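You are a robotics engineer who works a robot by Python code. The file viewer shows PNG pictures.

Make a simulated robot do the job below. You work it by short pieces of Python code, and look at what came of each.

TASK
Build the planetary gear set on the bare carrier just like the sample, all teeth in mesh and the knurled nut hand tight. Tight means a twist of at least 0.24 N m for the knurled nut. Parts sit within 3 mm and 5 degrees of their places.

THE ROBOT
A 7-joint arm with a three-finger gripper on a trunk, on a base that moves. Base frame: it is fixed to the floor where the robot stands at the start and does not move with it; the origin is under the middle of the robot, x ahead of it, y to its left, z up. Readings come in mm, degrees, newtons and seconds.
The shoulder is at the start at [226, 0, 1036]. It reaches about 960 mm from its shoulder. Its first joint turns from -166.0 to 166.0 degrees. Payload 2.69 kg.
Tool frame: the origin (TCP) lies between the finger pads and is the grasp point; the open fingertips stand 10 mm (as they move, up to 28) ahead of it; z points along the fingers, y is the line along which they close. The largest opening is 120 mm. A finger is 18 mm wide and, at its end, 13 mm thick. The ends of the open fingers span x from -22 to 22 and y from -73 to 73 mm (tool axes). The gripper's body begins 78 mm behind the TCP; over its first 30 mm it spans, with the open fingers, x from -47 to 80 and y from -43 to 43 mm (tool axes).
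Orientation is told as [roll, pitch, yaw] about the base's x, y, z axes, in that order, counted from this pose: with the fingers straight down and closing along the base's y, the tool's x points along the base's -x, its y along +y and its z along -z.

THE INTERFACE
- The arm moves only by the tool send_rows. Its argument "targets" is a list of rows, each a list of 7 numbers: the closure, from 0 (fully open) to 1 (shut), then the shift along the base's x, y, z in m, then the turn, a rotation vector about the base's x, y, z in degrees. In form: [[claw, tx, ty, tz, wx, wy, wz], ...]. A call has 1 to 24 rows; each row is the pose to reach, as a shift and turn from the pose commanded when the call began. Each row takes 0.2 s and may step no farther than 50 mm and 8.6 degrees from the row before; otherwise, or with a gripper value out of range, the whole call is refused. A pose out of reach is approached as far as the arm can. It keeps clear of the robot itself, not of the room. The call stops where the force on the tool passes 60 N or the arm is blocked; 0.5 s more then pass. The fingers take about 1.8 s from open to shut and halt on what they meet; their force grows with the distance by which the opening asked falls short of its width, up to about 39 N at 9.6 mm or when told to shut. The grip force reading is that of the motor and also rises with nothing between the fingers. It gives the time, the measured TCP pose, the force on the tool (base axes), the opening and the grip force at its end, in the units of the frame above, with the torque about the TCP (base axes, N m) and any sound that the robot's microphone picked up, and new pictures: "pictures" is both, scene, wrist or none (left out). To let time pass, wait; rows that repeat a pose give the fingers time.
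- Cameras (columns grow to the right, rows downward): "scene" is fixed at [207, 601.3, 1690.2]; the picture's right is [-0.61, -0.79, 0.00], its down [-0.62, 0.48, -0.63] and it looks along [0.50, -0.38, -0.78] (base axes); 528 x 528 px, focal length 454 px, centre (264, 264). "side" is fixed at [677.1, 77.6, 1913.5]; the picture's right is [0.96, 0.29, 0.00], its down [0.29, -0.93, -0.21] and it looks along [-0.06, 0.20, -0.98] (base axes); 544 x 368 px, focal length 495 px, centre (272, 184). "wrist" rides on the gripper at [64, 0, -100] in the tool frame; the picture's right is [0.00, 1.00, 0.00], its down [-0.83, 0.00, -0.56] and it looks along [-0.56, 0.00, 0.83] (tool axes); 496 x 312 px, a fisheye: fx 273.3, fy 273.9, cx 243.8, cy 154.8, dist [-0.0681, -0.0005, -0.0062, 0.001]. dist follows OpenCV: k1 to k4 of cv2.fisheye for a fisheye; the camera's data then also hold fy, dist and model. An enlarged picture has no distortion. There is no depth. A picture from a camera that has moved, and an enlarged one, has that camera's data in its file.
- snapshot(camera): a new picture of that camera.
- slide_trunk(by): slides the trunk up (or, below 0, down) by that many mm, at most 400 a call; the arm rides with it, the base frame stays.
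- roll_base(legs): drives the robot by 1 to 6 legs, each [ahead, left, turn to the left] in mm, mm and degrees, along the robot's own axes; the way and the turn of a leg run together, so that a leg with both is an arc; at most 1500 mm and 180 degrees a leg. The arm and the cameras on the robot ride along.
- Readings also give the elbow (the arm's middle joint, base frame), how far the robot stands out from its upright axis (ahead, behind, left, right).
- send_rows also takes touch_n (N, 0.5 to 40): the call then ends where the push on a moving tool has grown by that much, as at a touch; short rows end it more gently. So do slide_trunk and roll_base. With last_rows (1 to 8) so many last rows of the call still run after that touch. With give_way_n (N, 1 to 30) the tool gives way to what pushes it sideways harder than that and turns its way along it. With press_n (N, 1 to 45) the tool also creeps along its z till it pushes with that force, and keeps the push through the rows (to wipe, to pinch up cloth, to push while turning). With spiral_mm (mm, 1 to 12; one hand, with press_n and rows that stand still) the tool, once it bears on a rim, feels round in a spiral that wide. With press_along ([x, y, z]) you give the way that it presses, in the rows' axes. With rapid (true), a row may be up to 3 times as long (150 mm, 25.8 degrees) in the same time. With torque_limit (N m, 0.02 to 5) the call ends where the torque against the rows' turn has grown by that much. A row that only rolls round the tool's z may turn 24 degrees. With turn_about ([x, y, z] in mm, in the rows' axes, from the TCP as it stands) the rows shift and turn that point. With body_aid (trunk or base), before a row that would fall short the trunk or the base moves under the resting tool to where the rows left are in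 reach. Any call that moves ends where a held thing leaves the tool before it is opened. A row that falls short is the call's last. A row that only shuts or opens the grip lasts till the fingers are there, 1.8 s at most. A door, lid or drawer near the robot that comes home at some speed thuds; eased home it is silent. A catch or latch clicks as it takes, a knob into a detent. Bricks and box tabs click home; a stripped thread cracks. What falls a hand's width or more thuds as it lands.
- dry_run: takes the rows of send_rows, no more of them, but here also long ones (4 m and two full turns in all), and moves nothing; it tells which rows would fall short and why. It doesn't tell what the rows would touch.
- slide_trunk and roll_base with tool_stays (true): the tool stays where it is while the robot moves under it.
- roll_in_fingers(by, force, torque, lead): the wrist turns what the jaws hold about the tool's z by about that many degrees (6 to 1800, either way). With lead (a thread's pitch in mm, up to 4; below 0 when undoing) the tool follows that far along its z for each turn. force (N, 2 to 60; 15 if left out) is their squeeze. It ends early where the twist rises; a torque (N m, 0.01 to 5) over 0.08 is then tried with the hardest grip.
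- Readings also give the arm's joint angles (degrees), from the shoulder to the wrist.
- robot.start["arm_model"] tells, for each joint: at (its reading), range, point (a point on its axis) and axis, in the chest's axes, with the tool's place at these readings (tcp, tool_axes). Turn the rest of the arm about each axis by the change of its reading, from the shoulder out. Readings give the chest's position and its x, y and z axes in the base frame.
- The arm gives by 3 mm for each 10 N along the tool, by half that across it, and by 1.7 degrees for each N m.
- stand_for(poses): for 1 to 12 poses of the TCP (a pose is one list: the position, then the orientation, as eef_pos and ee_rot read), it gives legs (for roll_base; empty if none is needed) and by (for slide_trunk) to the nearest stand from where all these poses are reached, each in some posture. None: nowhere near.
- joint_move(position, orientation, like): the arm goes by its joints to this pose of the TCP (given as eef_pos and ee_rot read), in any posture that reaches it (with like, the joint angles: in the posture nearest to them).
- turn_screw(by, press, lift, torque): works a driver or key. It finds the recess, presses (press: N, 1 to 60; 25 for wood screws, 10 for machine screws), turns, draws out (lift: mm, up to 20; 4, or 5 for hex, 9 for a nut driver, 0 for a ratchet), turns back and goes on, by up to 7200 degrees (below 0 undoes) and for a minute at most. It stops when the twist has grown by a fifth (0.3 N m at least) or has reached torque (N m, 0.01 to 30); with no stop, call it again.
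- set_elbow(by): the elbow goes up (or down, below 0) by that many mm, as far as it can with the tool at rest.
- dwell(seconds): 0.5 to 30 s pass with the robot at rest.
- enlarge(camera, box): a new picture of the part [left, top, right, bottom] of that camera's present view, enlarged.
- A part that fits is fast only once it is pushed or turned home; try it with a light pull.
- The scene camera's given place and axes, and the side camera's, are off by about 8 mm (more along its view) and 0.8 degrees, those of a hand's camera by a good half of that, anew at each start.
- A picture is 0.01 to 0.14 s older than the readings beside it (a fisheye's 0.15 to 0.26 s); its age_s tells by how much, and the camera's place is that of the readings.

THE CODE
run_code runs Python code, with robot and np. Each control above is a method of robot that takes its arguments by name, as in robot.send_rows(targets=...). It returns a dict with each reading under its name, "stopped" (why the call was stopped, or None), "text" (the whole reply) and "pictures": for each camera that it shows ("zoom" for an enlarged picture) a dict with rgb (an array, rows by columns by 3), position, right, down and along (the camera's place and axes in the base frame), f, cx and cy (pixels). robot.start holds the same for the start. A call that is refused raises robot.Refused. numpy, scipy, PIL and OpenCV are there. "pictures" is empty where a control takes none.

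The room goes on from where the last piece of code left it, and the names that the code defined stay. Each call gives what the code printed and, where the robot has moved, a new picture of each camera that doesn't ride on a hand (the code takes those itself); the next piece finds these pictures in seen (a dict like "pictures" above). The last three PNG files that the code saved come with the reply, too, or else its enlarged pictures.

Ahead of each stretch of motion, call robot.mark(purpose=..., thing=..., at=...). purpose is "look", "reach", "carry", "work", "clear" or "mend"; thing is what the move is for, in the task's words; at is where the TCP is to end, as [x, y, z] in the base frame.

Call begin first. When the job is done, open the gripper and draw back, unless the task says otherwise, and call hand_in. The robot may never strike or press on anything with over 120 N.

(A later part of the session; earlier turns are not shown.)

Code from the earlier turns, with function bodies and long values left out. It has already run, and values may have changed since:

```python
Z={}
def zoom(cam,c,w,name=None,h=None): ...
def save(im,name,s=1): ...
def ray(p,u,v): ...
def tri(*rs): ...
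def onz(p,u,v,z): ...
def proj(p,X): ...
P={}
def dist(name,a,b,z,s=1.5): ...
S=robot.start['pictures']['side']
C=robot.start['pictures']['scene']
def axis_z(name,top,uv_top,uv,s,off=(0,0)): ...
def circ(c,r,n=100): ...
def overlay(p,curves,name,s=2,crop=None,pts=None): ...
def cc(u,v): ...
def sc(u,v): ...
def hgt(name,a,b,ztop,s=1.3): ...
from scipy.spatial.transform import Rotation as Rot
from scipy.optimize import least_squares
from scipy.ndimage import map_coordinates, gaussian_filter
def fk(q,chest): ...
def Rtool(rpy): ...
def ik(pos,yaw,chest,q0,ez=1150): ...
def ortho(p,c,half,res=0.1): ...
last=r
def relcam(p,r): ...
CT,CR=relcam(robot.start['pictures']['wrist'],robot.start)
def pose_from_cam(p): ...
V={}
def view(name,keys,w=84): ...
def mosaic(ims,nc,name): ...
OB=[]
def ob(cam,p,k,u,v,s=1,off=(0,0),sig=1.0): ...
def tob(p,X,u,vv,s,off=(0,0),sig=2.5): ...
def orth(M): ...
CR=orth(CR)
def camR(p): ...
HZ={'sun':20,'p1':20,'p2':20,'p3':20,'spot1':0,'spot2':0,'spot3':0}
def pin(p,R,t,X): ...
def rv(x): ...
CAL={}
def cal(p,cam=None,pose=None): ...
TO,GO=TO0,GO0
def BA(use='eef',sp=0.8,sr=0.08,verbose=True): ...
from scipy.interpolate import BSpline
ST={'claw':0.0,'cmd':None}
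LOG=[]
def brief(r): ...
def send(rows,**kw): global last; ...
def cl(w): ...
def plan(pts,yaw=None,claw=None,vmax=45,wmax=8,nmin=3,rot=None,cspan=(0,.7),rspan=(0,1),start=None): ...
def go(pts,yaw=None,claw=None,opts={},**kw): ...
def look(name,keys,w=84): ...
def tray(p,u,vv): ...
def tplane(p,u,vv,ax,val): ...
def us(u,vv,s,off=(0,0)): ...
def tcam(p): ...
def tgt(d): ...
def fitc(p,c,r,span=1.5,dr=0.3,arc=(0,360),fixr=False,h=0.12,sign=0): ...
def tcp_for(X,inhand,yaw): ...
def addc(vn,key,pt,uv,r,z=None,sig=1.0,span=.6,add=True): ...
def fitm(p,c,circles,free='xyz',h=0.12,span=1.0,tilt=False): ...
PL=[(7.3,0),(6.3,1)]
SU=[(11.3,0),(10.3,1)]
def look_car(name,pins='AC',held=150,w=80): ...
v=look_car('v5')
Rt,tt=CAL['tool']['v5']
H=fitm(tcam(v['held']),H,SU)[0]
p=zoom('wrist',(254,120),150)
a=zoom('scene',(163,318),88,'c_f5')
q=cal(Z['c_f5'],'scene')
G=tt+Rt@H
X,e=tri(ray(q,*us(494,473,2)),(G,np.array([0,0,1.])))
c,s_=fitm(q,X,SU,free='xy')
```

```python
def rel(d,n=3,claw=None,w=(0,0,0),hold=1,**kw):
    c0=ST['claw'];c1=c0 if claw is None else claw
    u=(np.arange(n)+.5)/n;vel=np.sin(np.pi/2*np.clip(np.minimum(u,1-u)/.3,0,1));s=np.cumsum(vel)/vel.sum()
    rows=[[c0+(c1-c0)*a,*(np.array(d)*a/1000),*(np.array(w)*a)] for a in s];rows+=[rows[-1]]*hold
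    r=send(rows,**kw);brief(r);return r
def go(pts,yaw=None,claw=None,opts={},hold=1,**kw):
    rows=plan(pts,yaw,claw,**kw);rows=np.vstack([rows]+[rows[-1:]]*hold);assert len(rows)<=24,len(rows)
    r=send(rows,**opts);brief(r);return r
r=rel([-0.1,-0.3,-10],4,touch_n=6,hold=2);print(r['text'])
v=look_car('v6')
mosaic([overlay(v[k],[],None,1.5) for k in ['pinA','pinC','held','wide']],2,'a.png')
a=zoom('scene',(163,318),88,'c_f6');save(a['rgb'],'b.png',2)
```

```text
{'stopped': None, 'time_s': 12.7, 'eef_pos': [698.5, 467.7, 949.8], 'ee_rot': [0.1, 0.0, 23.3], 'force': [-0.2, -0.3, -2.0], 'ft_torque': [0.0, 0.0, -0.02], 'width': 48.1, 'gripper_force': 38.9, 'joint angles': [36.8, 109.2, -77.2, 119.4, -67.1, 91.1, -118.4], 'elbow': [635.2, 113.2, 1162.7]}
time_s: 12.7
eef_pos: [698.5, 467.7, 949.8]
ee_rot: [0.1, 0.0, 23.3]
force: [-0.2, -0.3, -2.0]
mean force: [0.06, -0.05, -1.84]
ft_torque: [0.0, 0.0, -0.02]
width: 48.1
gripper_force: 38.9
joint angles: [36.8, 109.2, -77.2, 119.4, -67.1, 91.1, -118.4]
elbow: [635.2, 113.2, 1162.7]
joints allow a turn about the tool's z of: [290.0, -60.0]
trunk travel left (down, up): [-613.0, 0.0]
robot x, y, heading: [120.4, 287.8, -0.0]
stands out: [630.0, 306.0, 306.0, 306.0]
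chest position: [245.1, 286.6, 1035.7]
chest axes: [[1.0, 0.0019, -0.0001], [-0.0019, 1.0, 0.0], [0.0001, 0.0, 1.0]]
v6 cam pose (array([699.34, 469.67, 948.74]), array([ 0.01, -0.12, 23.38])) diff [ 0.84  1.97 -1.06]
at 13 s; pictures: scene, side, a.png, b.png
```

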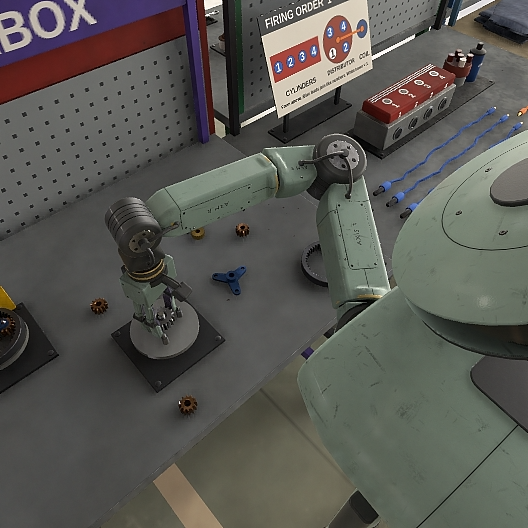

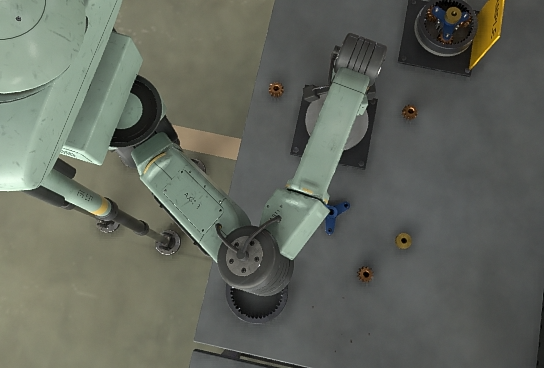

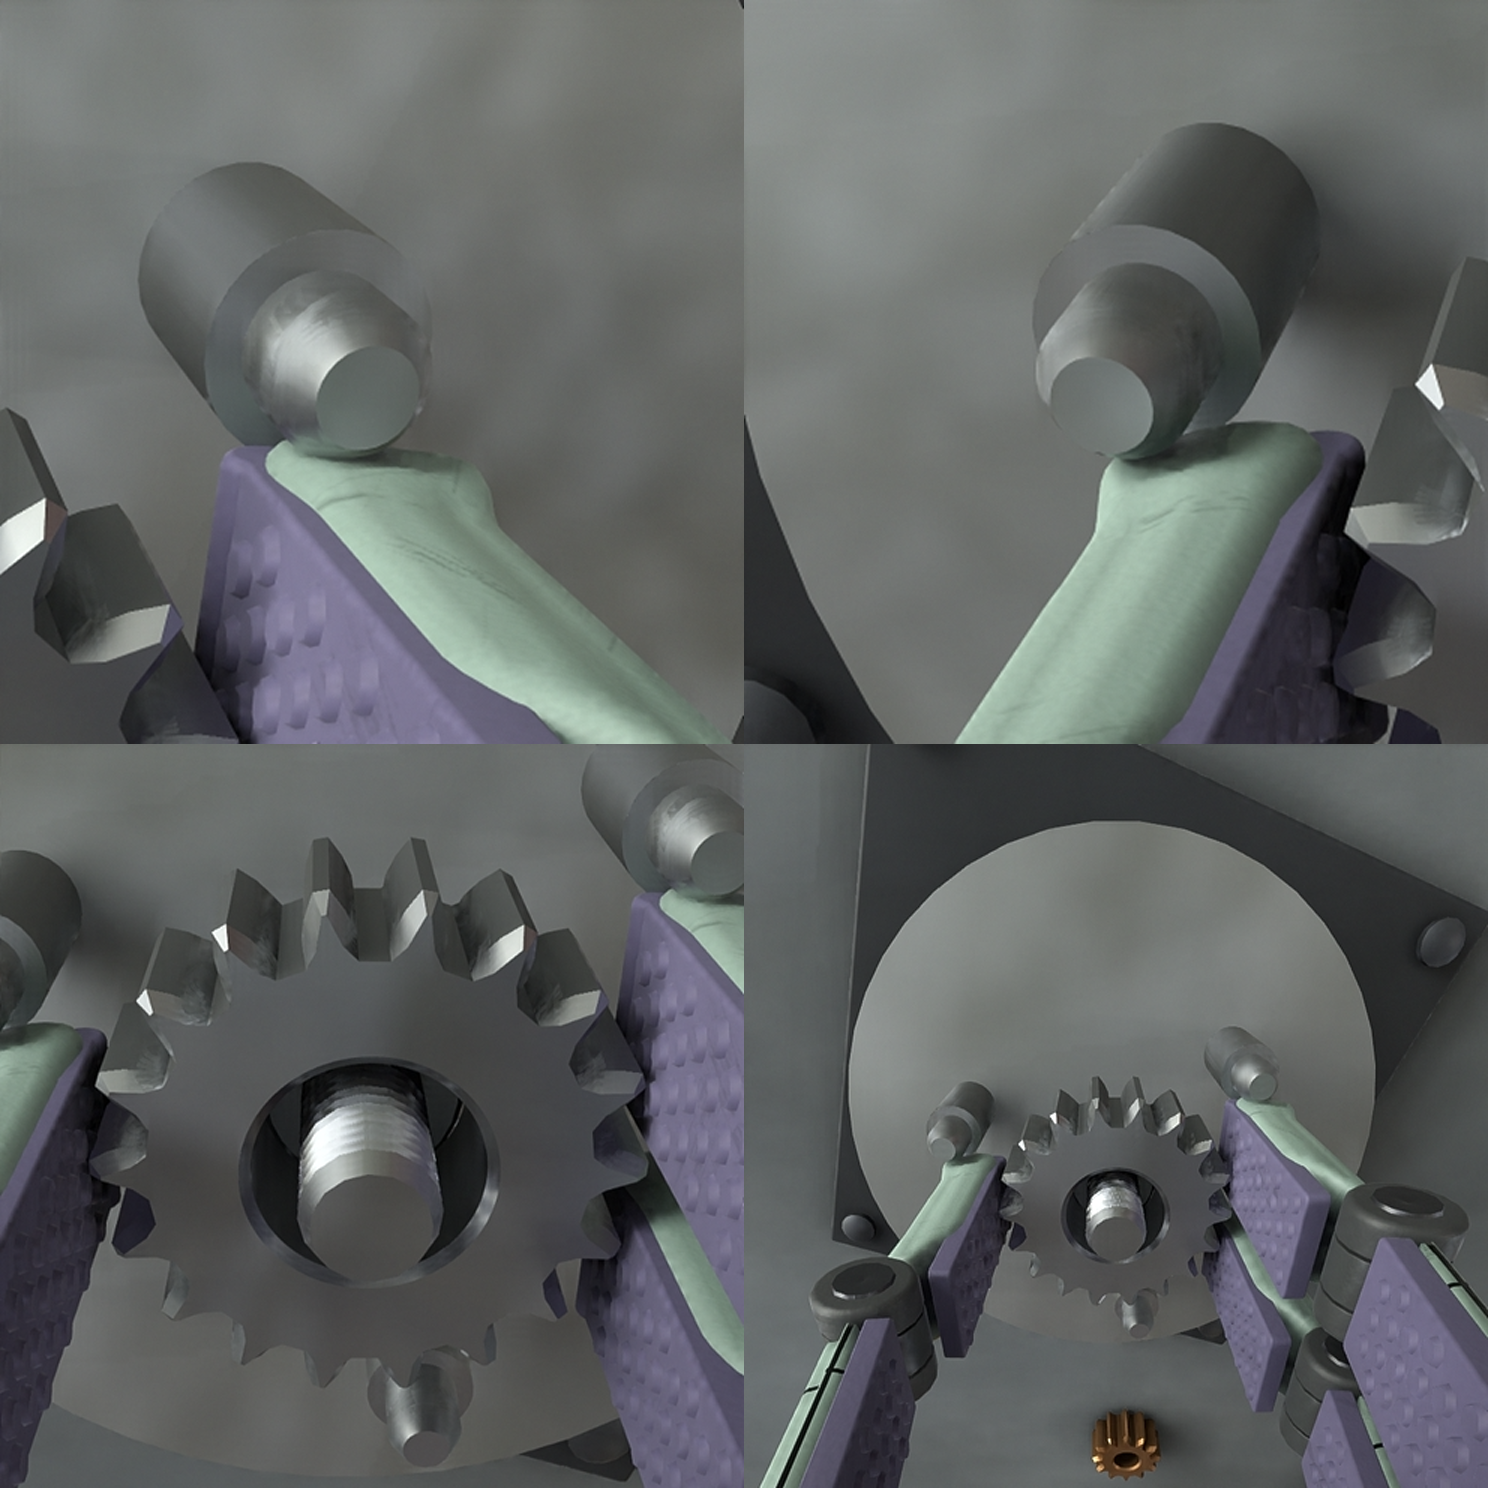

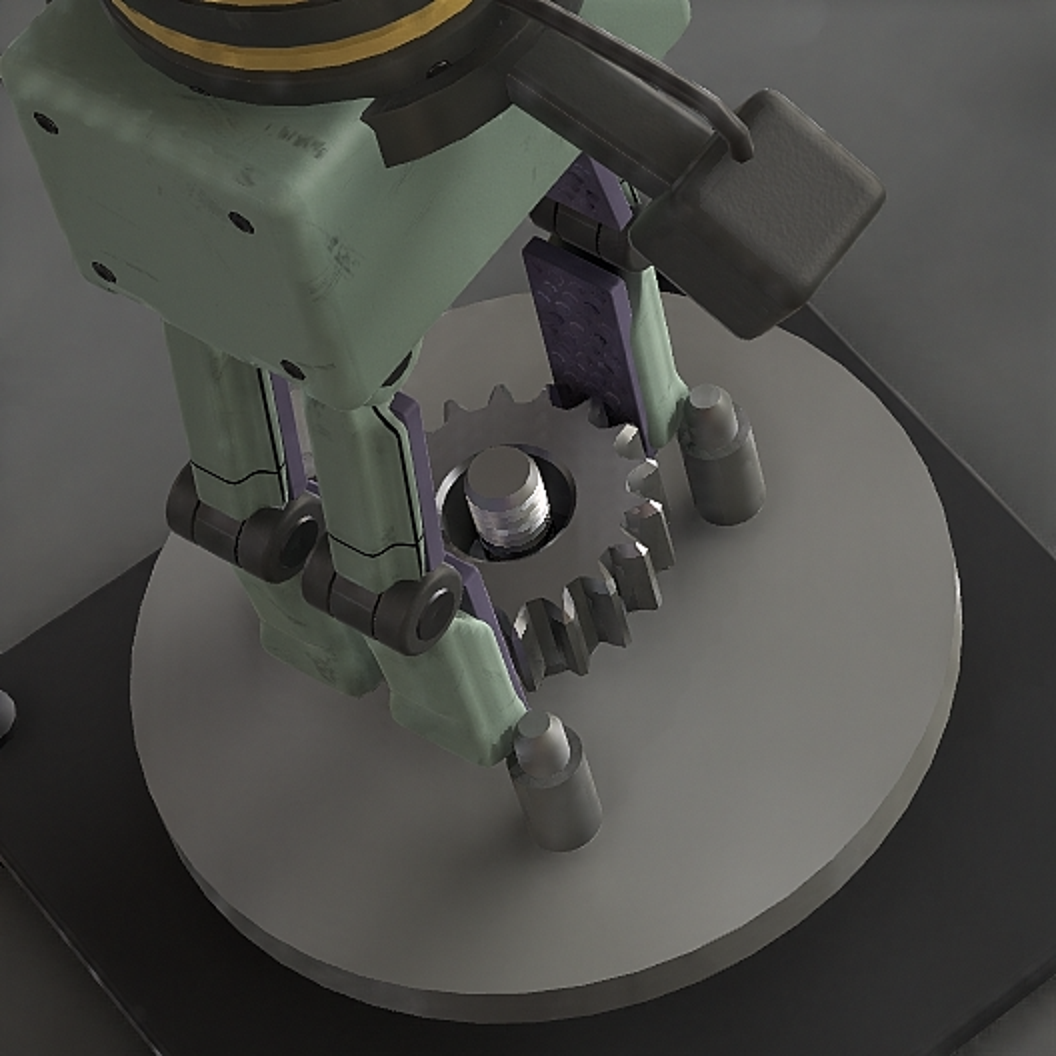

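```python
addc('v6','pinA','pinA',us(367,398,1.5),2.4,span=.3);addc('v6','pinC','pinC',us(1102,407,1.5,(744,0)),2.4,span=.3);addc('v6','held','stud',us(369,1230,1.5,(0,744)),4.85,span=.3);addc('v6','held','pinB',us(424,1449,1.5,(0,744)),2.4,span=.3)
ob('v6',v['wide'],'rivSE',1441,942,1.5,(744,744),sig=1.5);ob('v6',v['wide'],'p2',1126.5,1461,1.5,(744,744),sig=1)
def BA(sp=0.8,sr=0.08,verbose=True):
    views=sorted({o[0] for o in OB}-{'scene','side'});pts=sorted({o[2] for o in OB})
    x0=np.r_[np.zeros(18+6*len(views)),850,np.concatenate([P[k] for k in pts])]
    x0[12:15]=[-12,-2,14]
    RS,RC=camR(S),camR(C)
    base={n:(V[n]['eef'][0]+V[n].get('bias',0),camR(V[n]['full'])@CR.T) for n in views}
    sig=np.concatenate([np.array([sp]*3+[sr]*3)*V[n].get('loose',1) for n in views])
    def unpack(x):
        cams={'scene':(rv(x[3:6])@RC,C['position']+x[:3]),'side':(rv(x[9:12])@RS,S['position']+x[6:9])}
        ct=CT+x[12:15];cr=rv(x[15:18])@CR;tool={}
        for i,n in enumerate(views):
            d=x[18+6*i:24+6*i];t=base[n][0]+d[:3];R=rv(d[3:])@base[n][1]
            tool[n]=(R,t);cams[n]=(R@cr,t+R@ct)
        j=18+6*len(views)
        return cams,tool,ct,cr,x[j],{k:x[j+1+3*i:j+4+3*i] for i,k in enumerate(pts)}
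    def f(x):
        cams,tool,ct,cr,zt,X=unpack(x);res=[]
        for c,p,k,u,vv,sg in OB: res+=list((pin(p,*cams[c],X[k])-[u,vv])/sg)
        for p,Y,u,vv,sg in TO: res+=list((pin(p,cr,ct,Y)-[u,vv])/sg)
        for c,p,n,Y,u,vv,sg in GO: res+=list((pin(p,*cams[c],tool[n][0]@np.array(Y)+(tool[n][1] if 'loose' not in V[n] else V[n]['eef'][0]))-[u,vv])/(sg*(1.5 if 'loose' in V[n] else 1)))
        for k,h in HZ.items():
            if k in X: res.append((X[k][2]-zt-h)/0.3)
        res+=list((X['stud'][:2]-X['shoulder'][:2])/.15)+list((X['stud'][:2]-(X['pinA']+X['pinB']+X['pinC'])[:2]/3)/.1)+[(X['pinA'][2]-X['pinB'][2])/.1,(X['pinA'][2]-X['pinC'][2])/.1]
        res+=[(np.linalg.norm((X['pin'+k]-X['stud'])[:2])-37.5)/.1 for k in 'ABC']
        res+=list(x[:3]@RC/[7,7,20])+list(x[3:6]/.6)+list(x[6:9]@RS/[7,7,20])+list(x[9:12]/.6)+list(x[12:15]@CR/[4,4,15])+list(x[15:18]/.4)
        res+=list(x[18:18+6*len(views)]/sig)
        return np.array(res)
    s=least_squares(f,x0,loss='soft_l1',f_scale=2,x_scale='jac');cams,tool,ct,cr,zt,X=unpack(s.x)
    sd=np.sqrt(np.diag(np.linalg.inv(s.jac.T@s.jac)))
    CAL.update(cams=cams,tool=tool,ct=ct,cr=cr,zt=zt,X=X);P.update(X)
    print('cost',s.cost,'n',len(s.fun)-len(x0),'table',zt,sd[18+6*len(views)]);print('scene',s.x[:6],'side',s.x[6:12]);print('wrist',ct,s.x[15:18],sd[12:18])
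    for i,n in enumerate(views): print(n,s.x[18+6*i:24+6*i])
    if verbose:
        j=19+6*len(views)
        for i,k in enumerate(pts): print(k,X[k],sd[j+3*i:j+3*i+3])
    for i,o in enumerate(OB):
        e=s.fun[2*i:2*i+2]
        if np.abs(e).max()>2: print('res',o[0],o[2],e)
    print('GO',s.fun[2*(len(OB)+len(TO)):2*(len(OB)+len(TO)+len(GO))])
for n,b in [('v1',[-1,-2,0]),('v2',[0,0,3]),('v3',[0,0,2.1]),('v4',[.5,-2,.5]),('v5',[0,0,3])]: V[n]['loose']=3 if n!='v3' else 1.2;V[n]['bias']=np.array(b,float)
GO.append(('scene',Z['c_f6'],'v6',list(H),*us(505.5,503,2),1.5))
BA()
Rt,tt=CAL['tool']['v6'];H=fitm(tcam(v['held']),H,SU)[0];print(H)
for k in ['stud','shoulder','pinA','Ash','pinC']: print(k,P[k],Rt.T@(P[k]-tt),'world offset from gear',P[k]-(tt+Rt@H))
```

```text
pinA (array([662.88, 484.02, 928.46]), np.float64(2.5550884282435677), np.float64(0.6628226445756576))
pinC (array([700.81, 429.62, 928.46]), np.float64(2.5514157840772964), np.float64(0.6641646336295709))
stud (array([697.77, 467.94, 944.43]), np.float64(5.100127397540941), np.float64(0.5798651120318417))
pinB (array([728.81, 489.6 , 928.47]), np.float64(2.5815083239072796), np.float64(0.5391362350261372))
cost 16.325619132521062 n 139 table 849.1969315902267 0.7355190882202582
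scene [-0.77  0.95 -5.46 -0.45  0.27  0.19] side [-3.6  -2.56  3.78  0.04  0.12  0.14]
wrist [ 53.32  -4.04 -84.16] [ 0.15  0.54 -0.03] [0.32 0.37 0.32 0.14 0.15 0.12]
v1 [-1.47 -2.96  0.47  0.04  0.14 -0.03]
v2 [-1.21 -0.17  1.07 -0.02  0.06 -0.11]
v3 [ 0.69  0.86 -0.06 -0.02 -0.    0.04]
v4 [ 0.28  1.48 -0.42 -0.06  0.03  0.04]
v5 [-0.56 -1.2   2.57 -0.01 -0.03  0.03]
v6 [ 0.61  0.25 -0.22  0.01 -0.   -0.01]
Abase [663.5  483.45 899.78] [0.98 0.86 1.52]
Ash [663.27 483.28 920.68] [0.7  0.7  0.77]
base [697.48 467.75 899.94] [0.98 0.84 1.52]
nut [907.47 261.71 863.09] [0.78 0.61 0.84]
p1 [546.8  510.91 869.23] [0.81 0.85 0.76]
p2 [851.02 548.01 869.14] [0.95 0.82 0.77]
p3 [847.15 169.74 869.07] [0.68 0.57 0.74]
pinA [663.35 483.45 930.  ] [0.68 0.68 0.65]
pinB [728.04 489.1  930.01] [0.7  0.66 0.65]
pinC [700.55 430.27 930.  ] [0.64 0.65 0.65]
ring [640.31  68.62 866.12] [0.94 0.99 1.72]
rivNE [764.79 547.5  859.37] [1.11 0.94 1.62]
rivSE [617.21 534.64 859.63] [0.82 0.9  1.19]
shoulder [697.29 467.59 919.72] [0.68 0.67 0.76]
spi [743.32 274.4  866.61] [0.63 0.55 0.89]
spot1 [702.34 313.26 849.29] [0.61 0.58 0.77]
spot2 [615.14  64.44 849.19] [0.69 0.74 0.78]
spot3 [817.56 110.01 849.28] [0.68 0.6  0.78]
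stud [697.31 467.6  946.02] [0.67 0.66 0.65]
sun [853.97  88.33 869.18] [0.76 0.63 0.78]
GO [-0.64 -0.41 -0.13 -0.22 -0.59  0.27 -0.17  0.04 -0.2   0.05  0.58 -0.71]
[ 1.64  0.52 12.45]
stud [697.31 467.6  946.02] [1.8  0.39 3.55] world offset from gear [-0.11 -0.19  8.9 ]
shoulder [697.29 467.59 919.72] [ 1.88  0.38 29.86] world offset from gear [ -0.13  -0.2  -17.41]
pinA [663.35 483.45 930.  ] [26.72 28.4  19.53] world offset from gear [-34.06  15.65  -7.12]
Ash [663.27 483.28 920.68] [26.88 28.29 28.85] world offset from gear [-34.15  15.49 -16.44]
pinC [700.55 430.27 930.  ] [ 13.67 -35.16  19.55] world offset from gear [  3.13 -37.52  -7.13]
at 13 s; pictures: none, as the robot has not moved
```

```python
robot.mark(purpose='clear',thing='sun gear',at=list(last['eef_pos']))
r=send([[cl(56),0,0,0,0,0,0]]*2);print(r['text'])
v=look_car('v7',pins='')
mosaic([overlay(v[k],[],None,1.5) for k in ['held','wide']],2,'a.png')
a=zoom('scene',(163,318),88,'c_f7');save(a['rgb'],'b.png',2)
print(fitm(tcam(v['held']),[1.9,.4,29.8],SU))
```

```text
time_s: 13.7
eef_pos: [698.5, 467.7, 949.8]
ee_rot: [0.1, 0.0, 23.3]
force: [-0.9, 0.2, 0.5]
mean force: [0.04, -0.04, -0.38]
ft_torque: [0.04, -0.02, 0.01]
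width: 56.6
gripper_force: 0.0
joint angles: [36.8, 109.2, -77.2, 119.3, -67.1, 91.1, -118.4]
elbow: [637.4, 111.7, 1163.0]
joints allow a turn about the tool's z of: [290.0, -60.0]
trunk travel left (down, up): [-613.0, 0.0]
robot x, y, heading: [120.4, 287.8, -0.0]
stands out: [630.0, 306.0, 306.0, 306.0]
chest position: [245.0, 286.6, 1035.7]
chest axes: [[1.0, 0.0019, 0.0], [-0.0019, 1.0, 0.0], [0.0, 0.0, 1.0]]
v7 cam pose (array([699.35, 469.69, 948.76]), array([ 0.02, -0.13, 23.37])) diff [ 0.85  1.99 -1.04]
(array([ 2.27,  0.13, 29.61]), np.float64(0.6264882194721684))
at 14 s; pictures: scene, side, a.png, b.png
```

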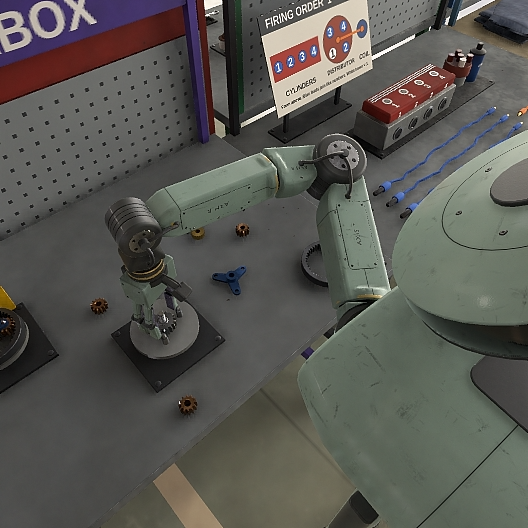

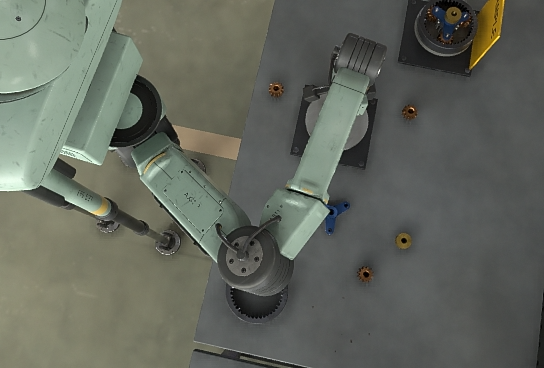

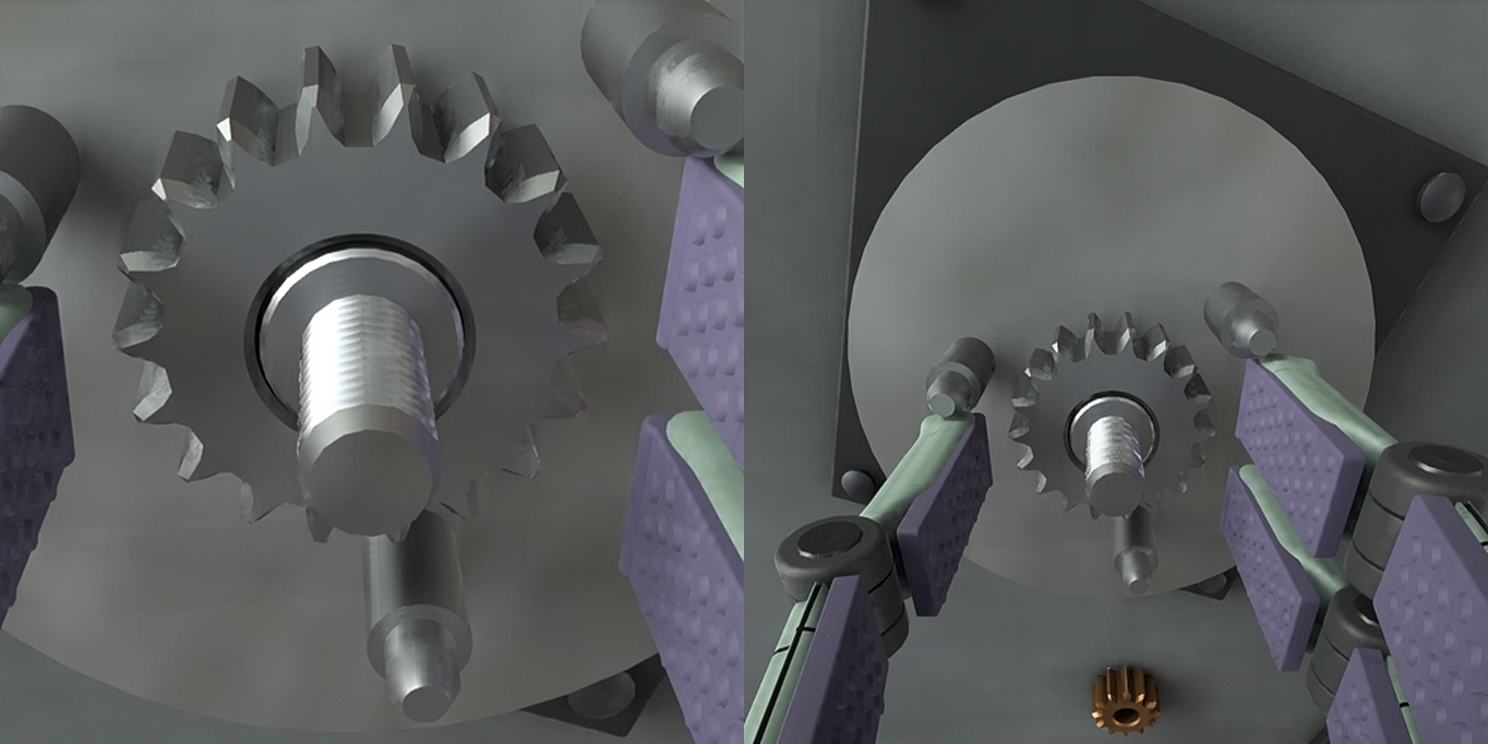

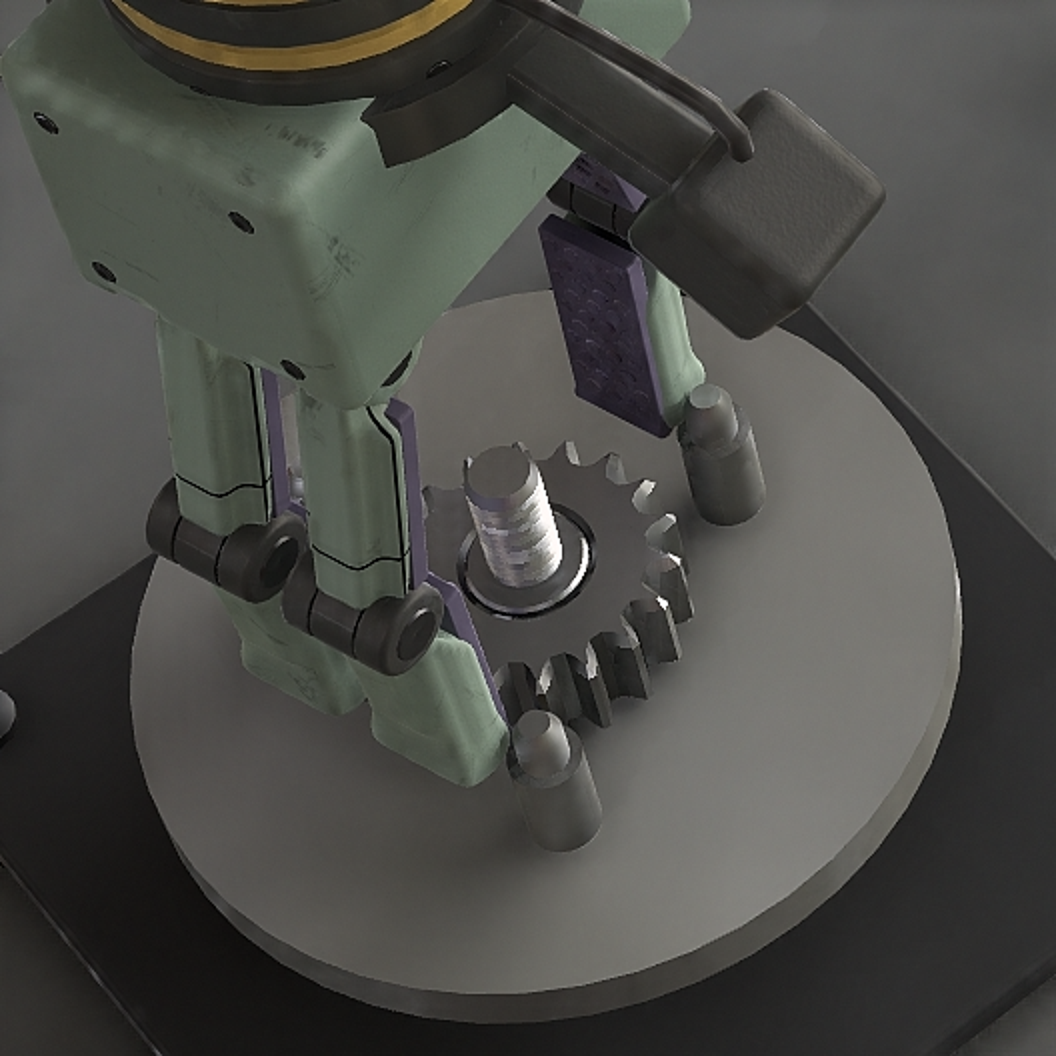

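```python
def samp(p,X,sig=.7):
    im=gaussian_filter(np.log(p['rgb'].astype(float)+12),(sig,sig,0));uv=proj(p,X)
    return np.stack([map_coordinates(im[...,k],[uv[:,1],uv[:,0]],order=1,mode='nearest') for k in range(3)],1)
def phase(p,c,N,root,sgn=1,rs=(.6,1.2,1.8,2.4),arc=(0,360)):
    t=np.radians(np.arange(*arc,.25));cs=np.stack([np.cos(t),np.sin(t),0*t],1)
    A=samp(p,np.vstack([c+cs*(root+sgn*e) for e in (-.8,)+tuple(rs)])).reshape(len(rs)+1,-1,3)
    s=np.exp(-(np.linalg.norm(A[1:]-A[0],axis=2)/.10)**2);s=np.cumprod(s,axis=0).sum(0)
    z=((s-s.mean())*np.exp(1j*N*t)).mean();return float(np.degrees(np.angle(z))/N),float(abs(z))
def spokes(c,N,ph,r0,r1):
    return [np.array([c+r*np.array([np.cos(a),np.sin(a),0]) for r in np.linspace(r0,r1,5)]) for a in np.radians(ph+360/N*np.arange(N))]
q=cal(v['held'],'v6');c=fitm(q,P['shoulder'],SU,free='xy')[0];PH={'sun':phase(q,c,18,19.375)};print(c,PH)
ims=[overlay(q,spokes(c,18,PH['sun'][0],18,23),None,1.5)]
v['p2']=zoom('wrist',tuple(proj(cal(v['full'],'v6'),P['p2'])[0]),60)
for k,q in [('p2',cal(v['p2'],'v6')),('p3',cal(V['v3']['p3'],'v3')),('p1',cal(Z['c_p1'],'scene')),('p1',cal(Z['s_p1'],'side')),('p2',cal(Z['s_p2'],'side')),('p3',cal(Z['s_sun'],'side'))]:
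    c=fitm(q,P[k],PL,free='xy',span=.6)[0];ph=phase(q,c,12,11.875);print(k,c,ph)
    if len(ims)<3: ims.append(overlay(q,spokes(c,12,ph[0],10,15.5),None,1.5))
mosaic(ims,2,'a.png')
Rc=Rot.identity();pc=np.array([630.6,150.6,1131.5])
for row,e,rr,kw in LOG:
    pc=pc+row[1:4]*1000;Rc=Rot.from_rotvec(np.radians(row[4:]))*Rc;print(pc,Rc.as_euler('xyz',degrees=True),np.array(e)-pc,rr)
```

```text
[697.18 467.18 919.72] {'sun': (-5.0243709373563625, 0.5571180125306122)}
p2 [851.28 548.06 869.14] (-4.884528039676053, 0.5949230916346271)
p3 [847.26 169.78 869.07] (0.9659674695545736, 0.44595397117066155)
p1 [546.14 511.06 869.23] (4.917625341911517, 0.5901222692215995)
p1 [546.88 510.38 869.23] (4.707006431017105, 0.5554483573441124)
p2 [850.63 547.37 869.14] (-5.017415968384058, 0.5337465423964771)
p3 [846.84 169.57 869.07] (1.0115289781712706, 0.5380525193563415)
[852.   92.  950.2] [ 0.1  0.  -8.1] [-1.7 -0.5 -1.5] [-0.1, 0.2, -7.9]
[856.19  88.27 881.69] [ 0.2 -0.2 -8.8] [-1.99 -1.17  0.41] [0.0, -0.3, -8.8]
[856.19  88.27 881.69] [ 0.2 -0.2 -8.8] [-1.99 -1.27  0.51] [0.2, -0.4, -8.8]
[702.8  468.22 990.24] [ 0.   0.2 23.2] [-2.7  -1.32  0.96] [-0.2, 0.4, 23.4]
[700.94 469.59 958.4 ] [ 0.2 -0.2 23.1] [-1.24 -0.29 -0.  ] [0.1, 0.0, 23.3]
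[700.84 469.29 948.4 ] [ 0.2 -0.2 23.1] [-2.34 -1.59  1.4 ] [0.1, 0.0, 23.3]
[700.84 469.29 948.4 ] [ 0.2 -0.2 23.1] [-2.34 -1.59  1.4 ] [0.1, 0.0, 23.3]
at 14 s; pictures: a.png
```

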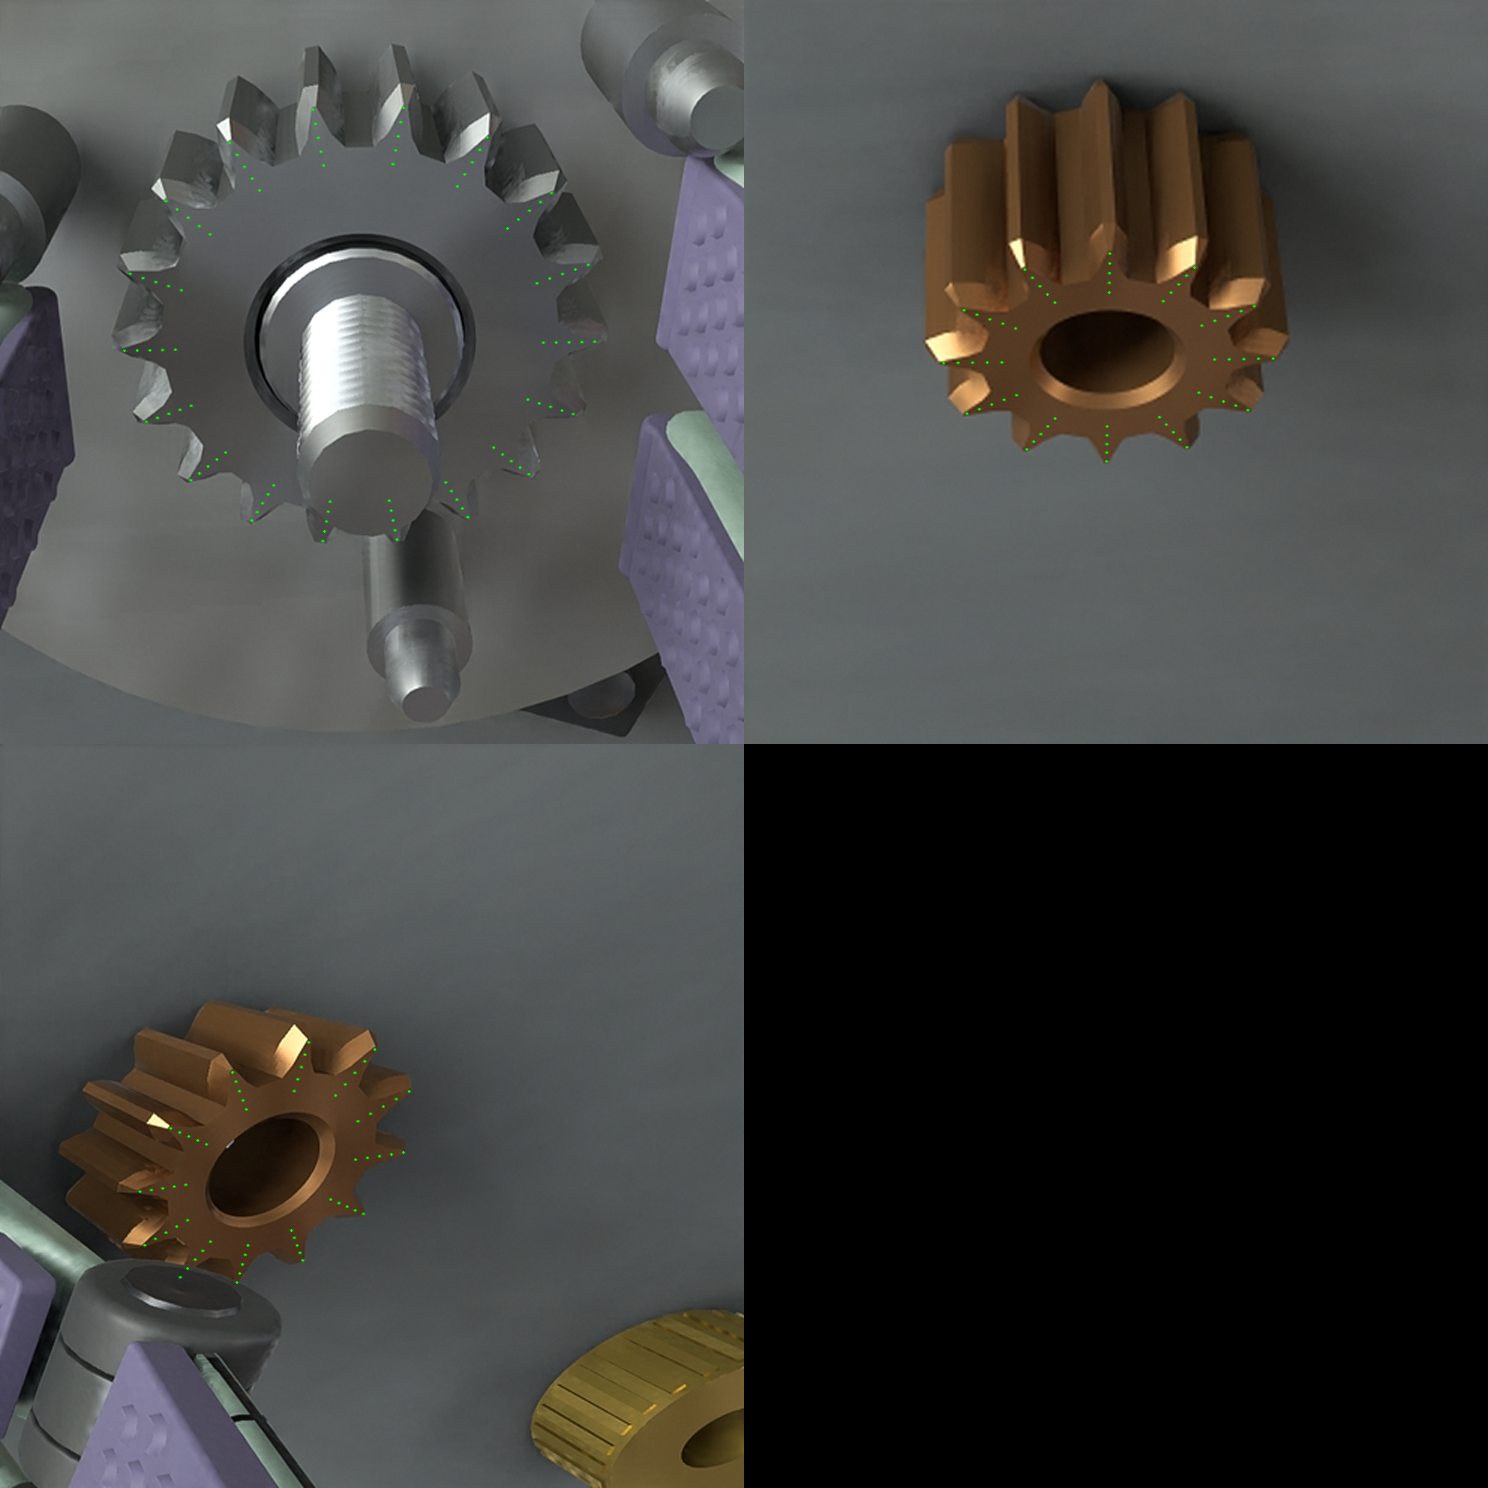

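```python
ST['pos']=np.array([699.0,468.05,949.4]);ST['rot']=Rot.from_euler('xyz',[.03,-.1,23.35],degrees=True)
def send(rows,**kw):
    global last
    r=robot.send_rows(targets=[[float(x) for x in w] for w in rows],**kw);last=r;row=np.array(rows[-1],float);ST['claw']=float(row[0])
    if r['stopped'] or 'press_n' in kw or 'turn_about' in kw:
        ST['pos']=np.array(r['eef_pos']);ST['rot']=Rot.from_euler('xyz',r['ee_rot'],degrees=True);print(r['text'])
    else:
        ST['pos']=ST['pos']+row[1:4]*1000;ST['rot']=Rot.from_rotvec(np.radians(row[4:]))*ST['rot']
    if 'sound' in r['text'] or 'heard' in r['text']: print(r['text'])
    LOG.append((row,r['eef_pos'],r['ee_rot'],kw));return r
def plan(pts,yaw=None,claw=None,vmax=45,wmax=8,nmin=3,rot=None,cspan=(0,.7),rspan=(0,1)):
    p0=ST['pos']
    C_=np.array([p0]+[np.array(q,float) for q in pts])-p0
    k=min(2,len(C_)-1);t=np.r_[[0]*k,np.linspace(0,1,len(C_)-k+1),[1]*k]
    Q=BSpline(t,C_,k)(np.linspace(0,1,600));L=np.r_[0,np.cumsum(np.linalg.norm(np.diff(Q,axis=0),axis=1))]+np.linspace(0,1e-6,600)
    Rg=ST['rot'] if (rot is None and yaw is None) else Rot.from_euler('xyz',[0,0,yaw] if rot is None else rot,degrees=True)
    w=np.degrees((Rg*ST['rot'].inv()).as_rotvec())
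    c0=ST['claw'];c1=c0 if claw is None else claw
    for n in range(nmin,60):
        u=(np.arange(n)+.5)/n;vel=np.sin(np.pi/2*np.clip(np.minimum(u,1-u)/.35,0,1));s=np.cumsum(vel)/vel.sum()
        X=np.stack([np.interp(s*L[-1],L,Q[:,i]) for i in range(3)],1)
        sr=np.clip((s-rspan[0])/(rspan[1]-rspan[0]),0,1)
        if np.diff(np.r_[0,s]).max()*L[-1]<=vmax and np.diff(np.r_[0,sr]).max()*np.linalg.norm(w)<=wmax: break
    sc_=np.clip((s-cspan[0])/(cspan[1]-cspan[0]),0,1)
    return np.c_[c0+(c1-c0)*sc_,X/1000,np.outer(sr,w)]
def arc(T,up,zt,down,zt2=None):
    p0=ST['pos'];T=np.array(T,float)
    return [p0+[0,0,up],[p0[0],p0[1],zt],[T[0],T[1],zt if zt2 is None else zt2],T+[0,0,down]]
T=tcp_for(P['p2'],[0,.95,16],25.1);print(T)
path=arc(T,15,1000,30,985);rows=plan(path,25.1,cl(48),vmax=40,cspan=(.2,.7));print(rows[:,1:4]*1000+ST['pos']);print(robot.dry_run(targets=rows.tolist())['text'])
robot.mark(purpose='reach',thing='planet gear',at=T.round(1).tolist())
r=go(path,25.1,cl(48),vmax=40,cspan=(.2,.7))
def see_planet(name,guess=(0,.95,16),span=3,w=110):
    v=look(name,[]);v['held']=zoom('wrist',(254,124),w);q=tcam(v['held'])
    c,s_=fitm(q,guess,PL,span=span);c,s_=fitm(q,c,PL,span=.3);ph=phase(q,c,12,11.875);print('planet in hand',c,s_,ph)
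    overlay(q,spokes(c,12,ph[0],10,15.5)+[circ(c,7.3,30)],'a.png',2);return c,ph[0]
H,hp=see_planet('p2a')
```

```text
[851.42 547.15 885.14]
[[699.   468.05 958.66]
 [699.25 468.18 984.17]
 [728.05 483.13 994.54]
 [761.35 500.4  993.7 ]
 [794.41 517.56 989.33]
 [825.22 533.55 975.62]
 [845.58 544.11 949.04]
 [851.06 546.96 924.39]
 [851.42 547.15 915.14]]
every row is in reach
{'stopped': None, 'time_s': 15.9, 'eef_pos': [851.9, 547.1, 914.4], 'ee_rot': [-0.1, -0.2, 24.9], 'force': [0.6, 0.6, 0.5], 'ft_torque': [0.01, -0.01, 0.01], 'width': 46.6, 'gripper_force': 0.1, 'joint angles': [16.1, 104.6, -89.2, 84.4, -75.7, 91.9, -136.1], 'elbow': [691.3, 223.2, 1124.6]}
p2a cam pose (array([851.68, 549.16, 915.02]), array([-0.  , -0.27, 24.82])) diff [-0.22  2.06  0.62]
planet in hand [ 4.13  0.29 14.26] 0.20661841730617955 (14.701160738939166, 0.07552777621341852)
at 16 s; pictures: scene, side, a.png
```

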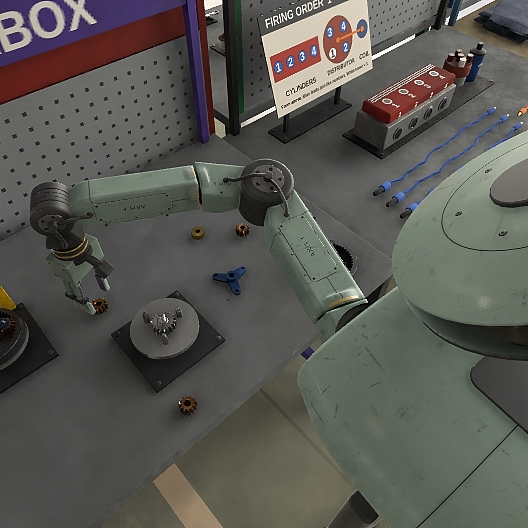

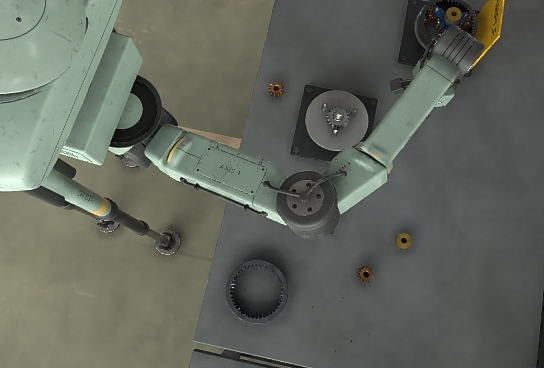

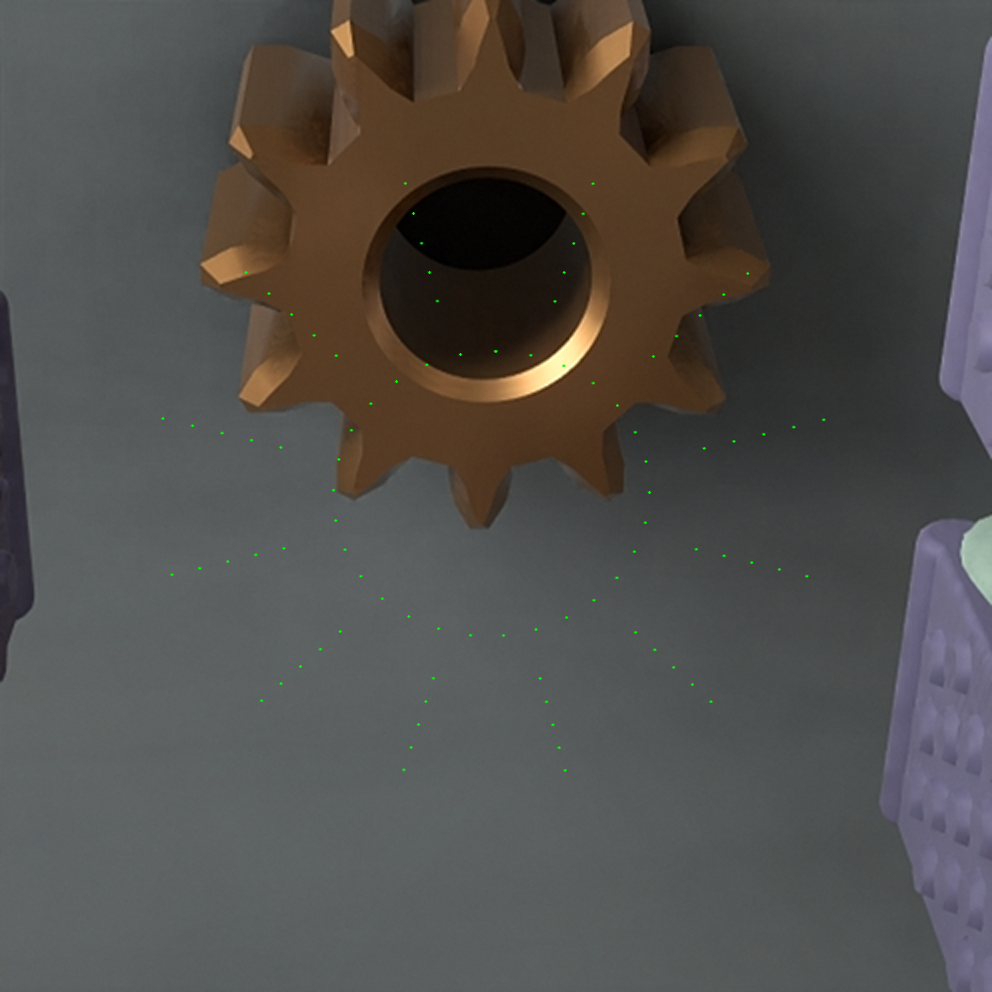

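```python
q=tcam(V['p2a']['held']);c,s_=fitm(q,[0,.95,46],PL,span=2.5);ph=phase(q,c,12,11.875);print(c,s_,ph)
assert s_>.5 and np.abs(c[:2]).max()<3 and abs(c[2]-46)<2.5
def tgt(d): return ST['pos']+Rtool(last['ee_rot'])@np.array(d,float)
def yaw_now(): return ST['rot'].as_euler('xyz',degrees=True)[2]
T=tgt(c-[0,.95,16]);print(T)
r=go([T+[0,0,15],T],yaw_now()-ph[0],cl(43),vmax=15,hold=0)
r=send([[cl(20),0,0,0,0,0,0]]);brief(r)
H,hp=see_planet('p2b',span=1.5)
```

```text
[ 1.04  1.09 48.1 ] 0.7944286850554884 (-0.2205968045537787, 0.5765926934788183)
[850.54 546.84 883.03]
{'stopped': None, 'time_s': 17.0, 'eef_pos': [851.7, 547.4, 882.0], 'ee_rot': [0.1, -0.3, 25.4], 'force': [-1.1, 0.3, 0.9], 'ft_torque': [-0.03, 0.0, 0.02], 'width': 42.6, 'gripper_force': 0.1, 'joint angles': [16.5, 102.3, -91.1, 86.2, -77.9, 89.5, -135.8], 'elbow': [692.8, 217.4, 1112.9]}
{'stopped': None, 'time_s': 17.9, 'eef_pos': [851.6, 547.4, 881.9], 'ee_rot': [0.1, -0.3, 25.4], 'force': [-0.5, -0.3, 0.0], 'ft_torque': [0.0, 0.0, 0.0], 'width': 32.4, 'gripper_force': 38.8, 'joint angles': [16.5, 102.3, -91.1, 86.2, -77.9, 89.5, -135.7], 'elbow': [692.8, 217.4, 1112.9]}
p2b cam pose (array([852.2 , 549.84, 882.99]), array([-0.04, -0.33, 25.39])) diff [0.6  2.44 1.09]
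planet in hand [ 0.02  0.86 12.73] 0.7903098506686452 (0.25902003301629317, 0.7048810770305891)
at 18 s; pictures: scene, side, a.png
```

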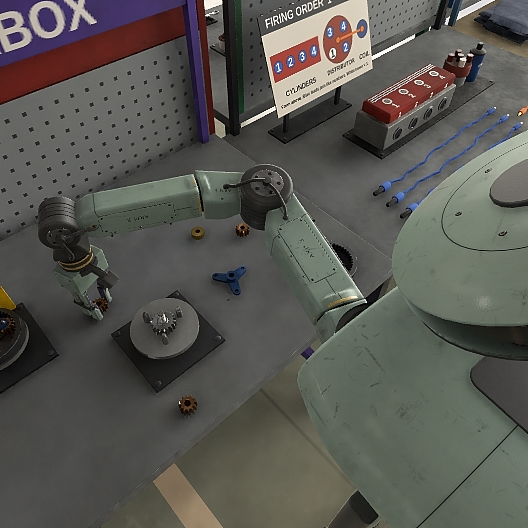

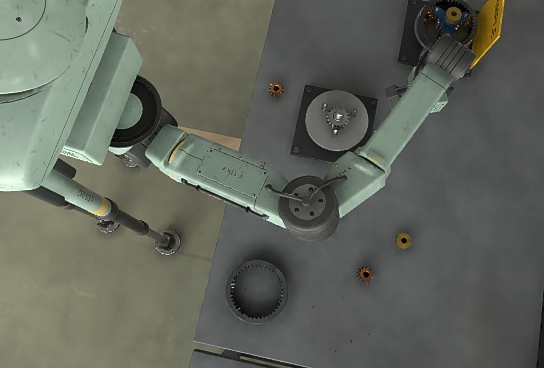

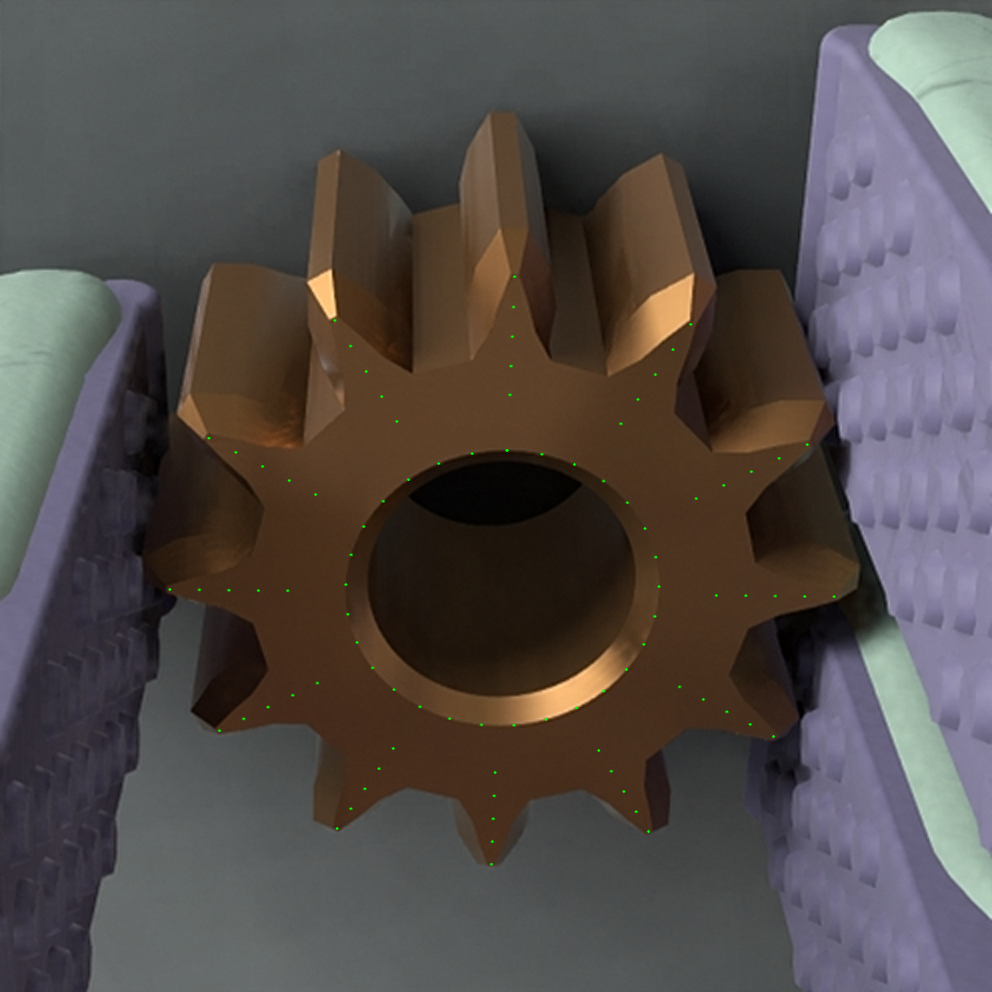

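```python
ALPHA={'A':154.95,'B':34.95,'C':-85.05}
yw=20.0
T=tcp_for(P['pinB']+[0,0,5],H+[0,0,20],yw);print(T)
robot.mark(purpose='carry',thing='planet gear',at=(T-[0,0,35]).round(1).tolist())
p0=ST['pos'];path=[p0+[0,0,40],[p0[0],p0[1],985],[T[0],T[1],990],T]
r=go(path,yw,vmax=40,hold=3,rspan=(.15,.9))
v=look('v8',[]);v['held']=zoom('wrist',(254,124),110);v['wide']=zoom('wrist',(250,100),290)
q=cal(v['full'],pose=ST['pos'])
v['sun']=zoom('wrist',tuple(np.maximum(proj(q,P['shoulder'])[0],[0,42])),130)
mosaic([overlay(cal(v[k],pose=ST['pos']),[circ(P[j],2.5,12) for j in ['pinA','pinB','pinC']]+[circ(P['stud'],5,20)],None,1.5) for k in ['sun','held','wide']],2,'a.png')
```

```text
[728.35 488.29 967.74]
time_s: 19.3
eef_pos: [808.8, 526.5, 983.3]
ee_rot: [0.0, -0.5, 22.0]
force: [0.4, 1.2, -1.0]
ft_torque: [0.01, 0.02, -0.01]
width: 20.4
gripper_force: 0.0
joint angles: [21.9, 110.3, -82.2, 91.9, -69.7, 96.3, -129.2]
elbow: [668.5, 196.4, 1166.3]
joints allow a turn about the tool's z of: [300.0, -40.0]
trunk travel left (down, up): [-613.0, 0.0]
robot x, y, heading: [120.5, 287.9, -0.0]
stands out: [740.0, 306.0, 306.0, 306.0]
chest position: [244.9, 286.6, 1036.4]
chest axes: [[1.0, 0.002, -0.0004], [-0.002, 1.0, -0.0003], [0.0004, 0.0003, 1.0]]
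stopped in row 5: the held thing left the tool; the commanded pose is now the measured one
{'stopped': 'stopped in row 5: the held thing left the tool; the commanded pose is now the measured one', 'time_s': 19.3, 'eef_pos': [808.8, 526.5, 983.3], 'ee_rot': [0.0, -0.5, 22.0], 'force': [0.4, 1.2, -1.0], 'ft_torque': [0.01, 0.02, -0.01], 'width': 20.4, 'gripper_force': 0.0, 'joint angles': [21.9, 110.3, -82.2, 91.9, -69.7, 96.3, -129.2], 'elbow': [668.5, 196.4, 1166.3]}
v8 cam pose (array([808.74, 527.83, 983.57]), array([-0.04, -0.41, 21.91])) diff [-0.06  1.33  0.27]
at 19 s; pictures: scene, side, a.png
```

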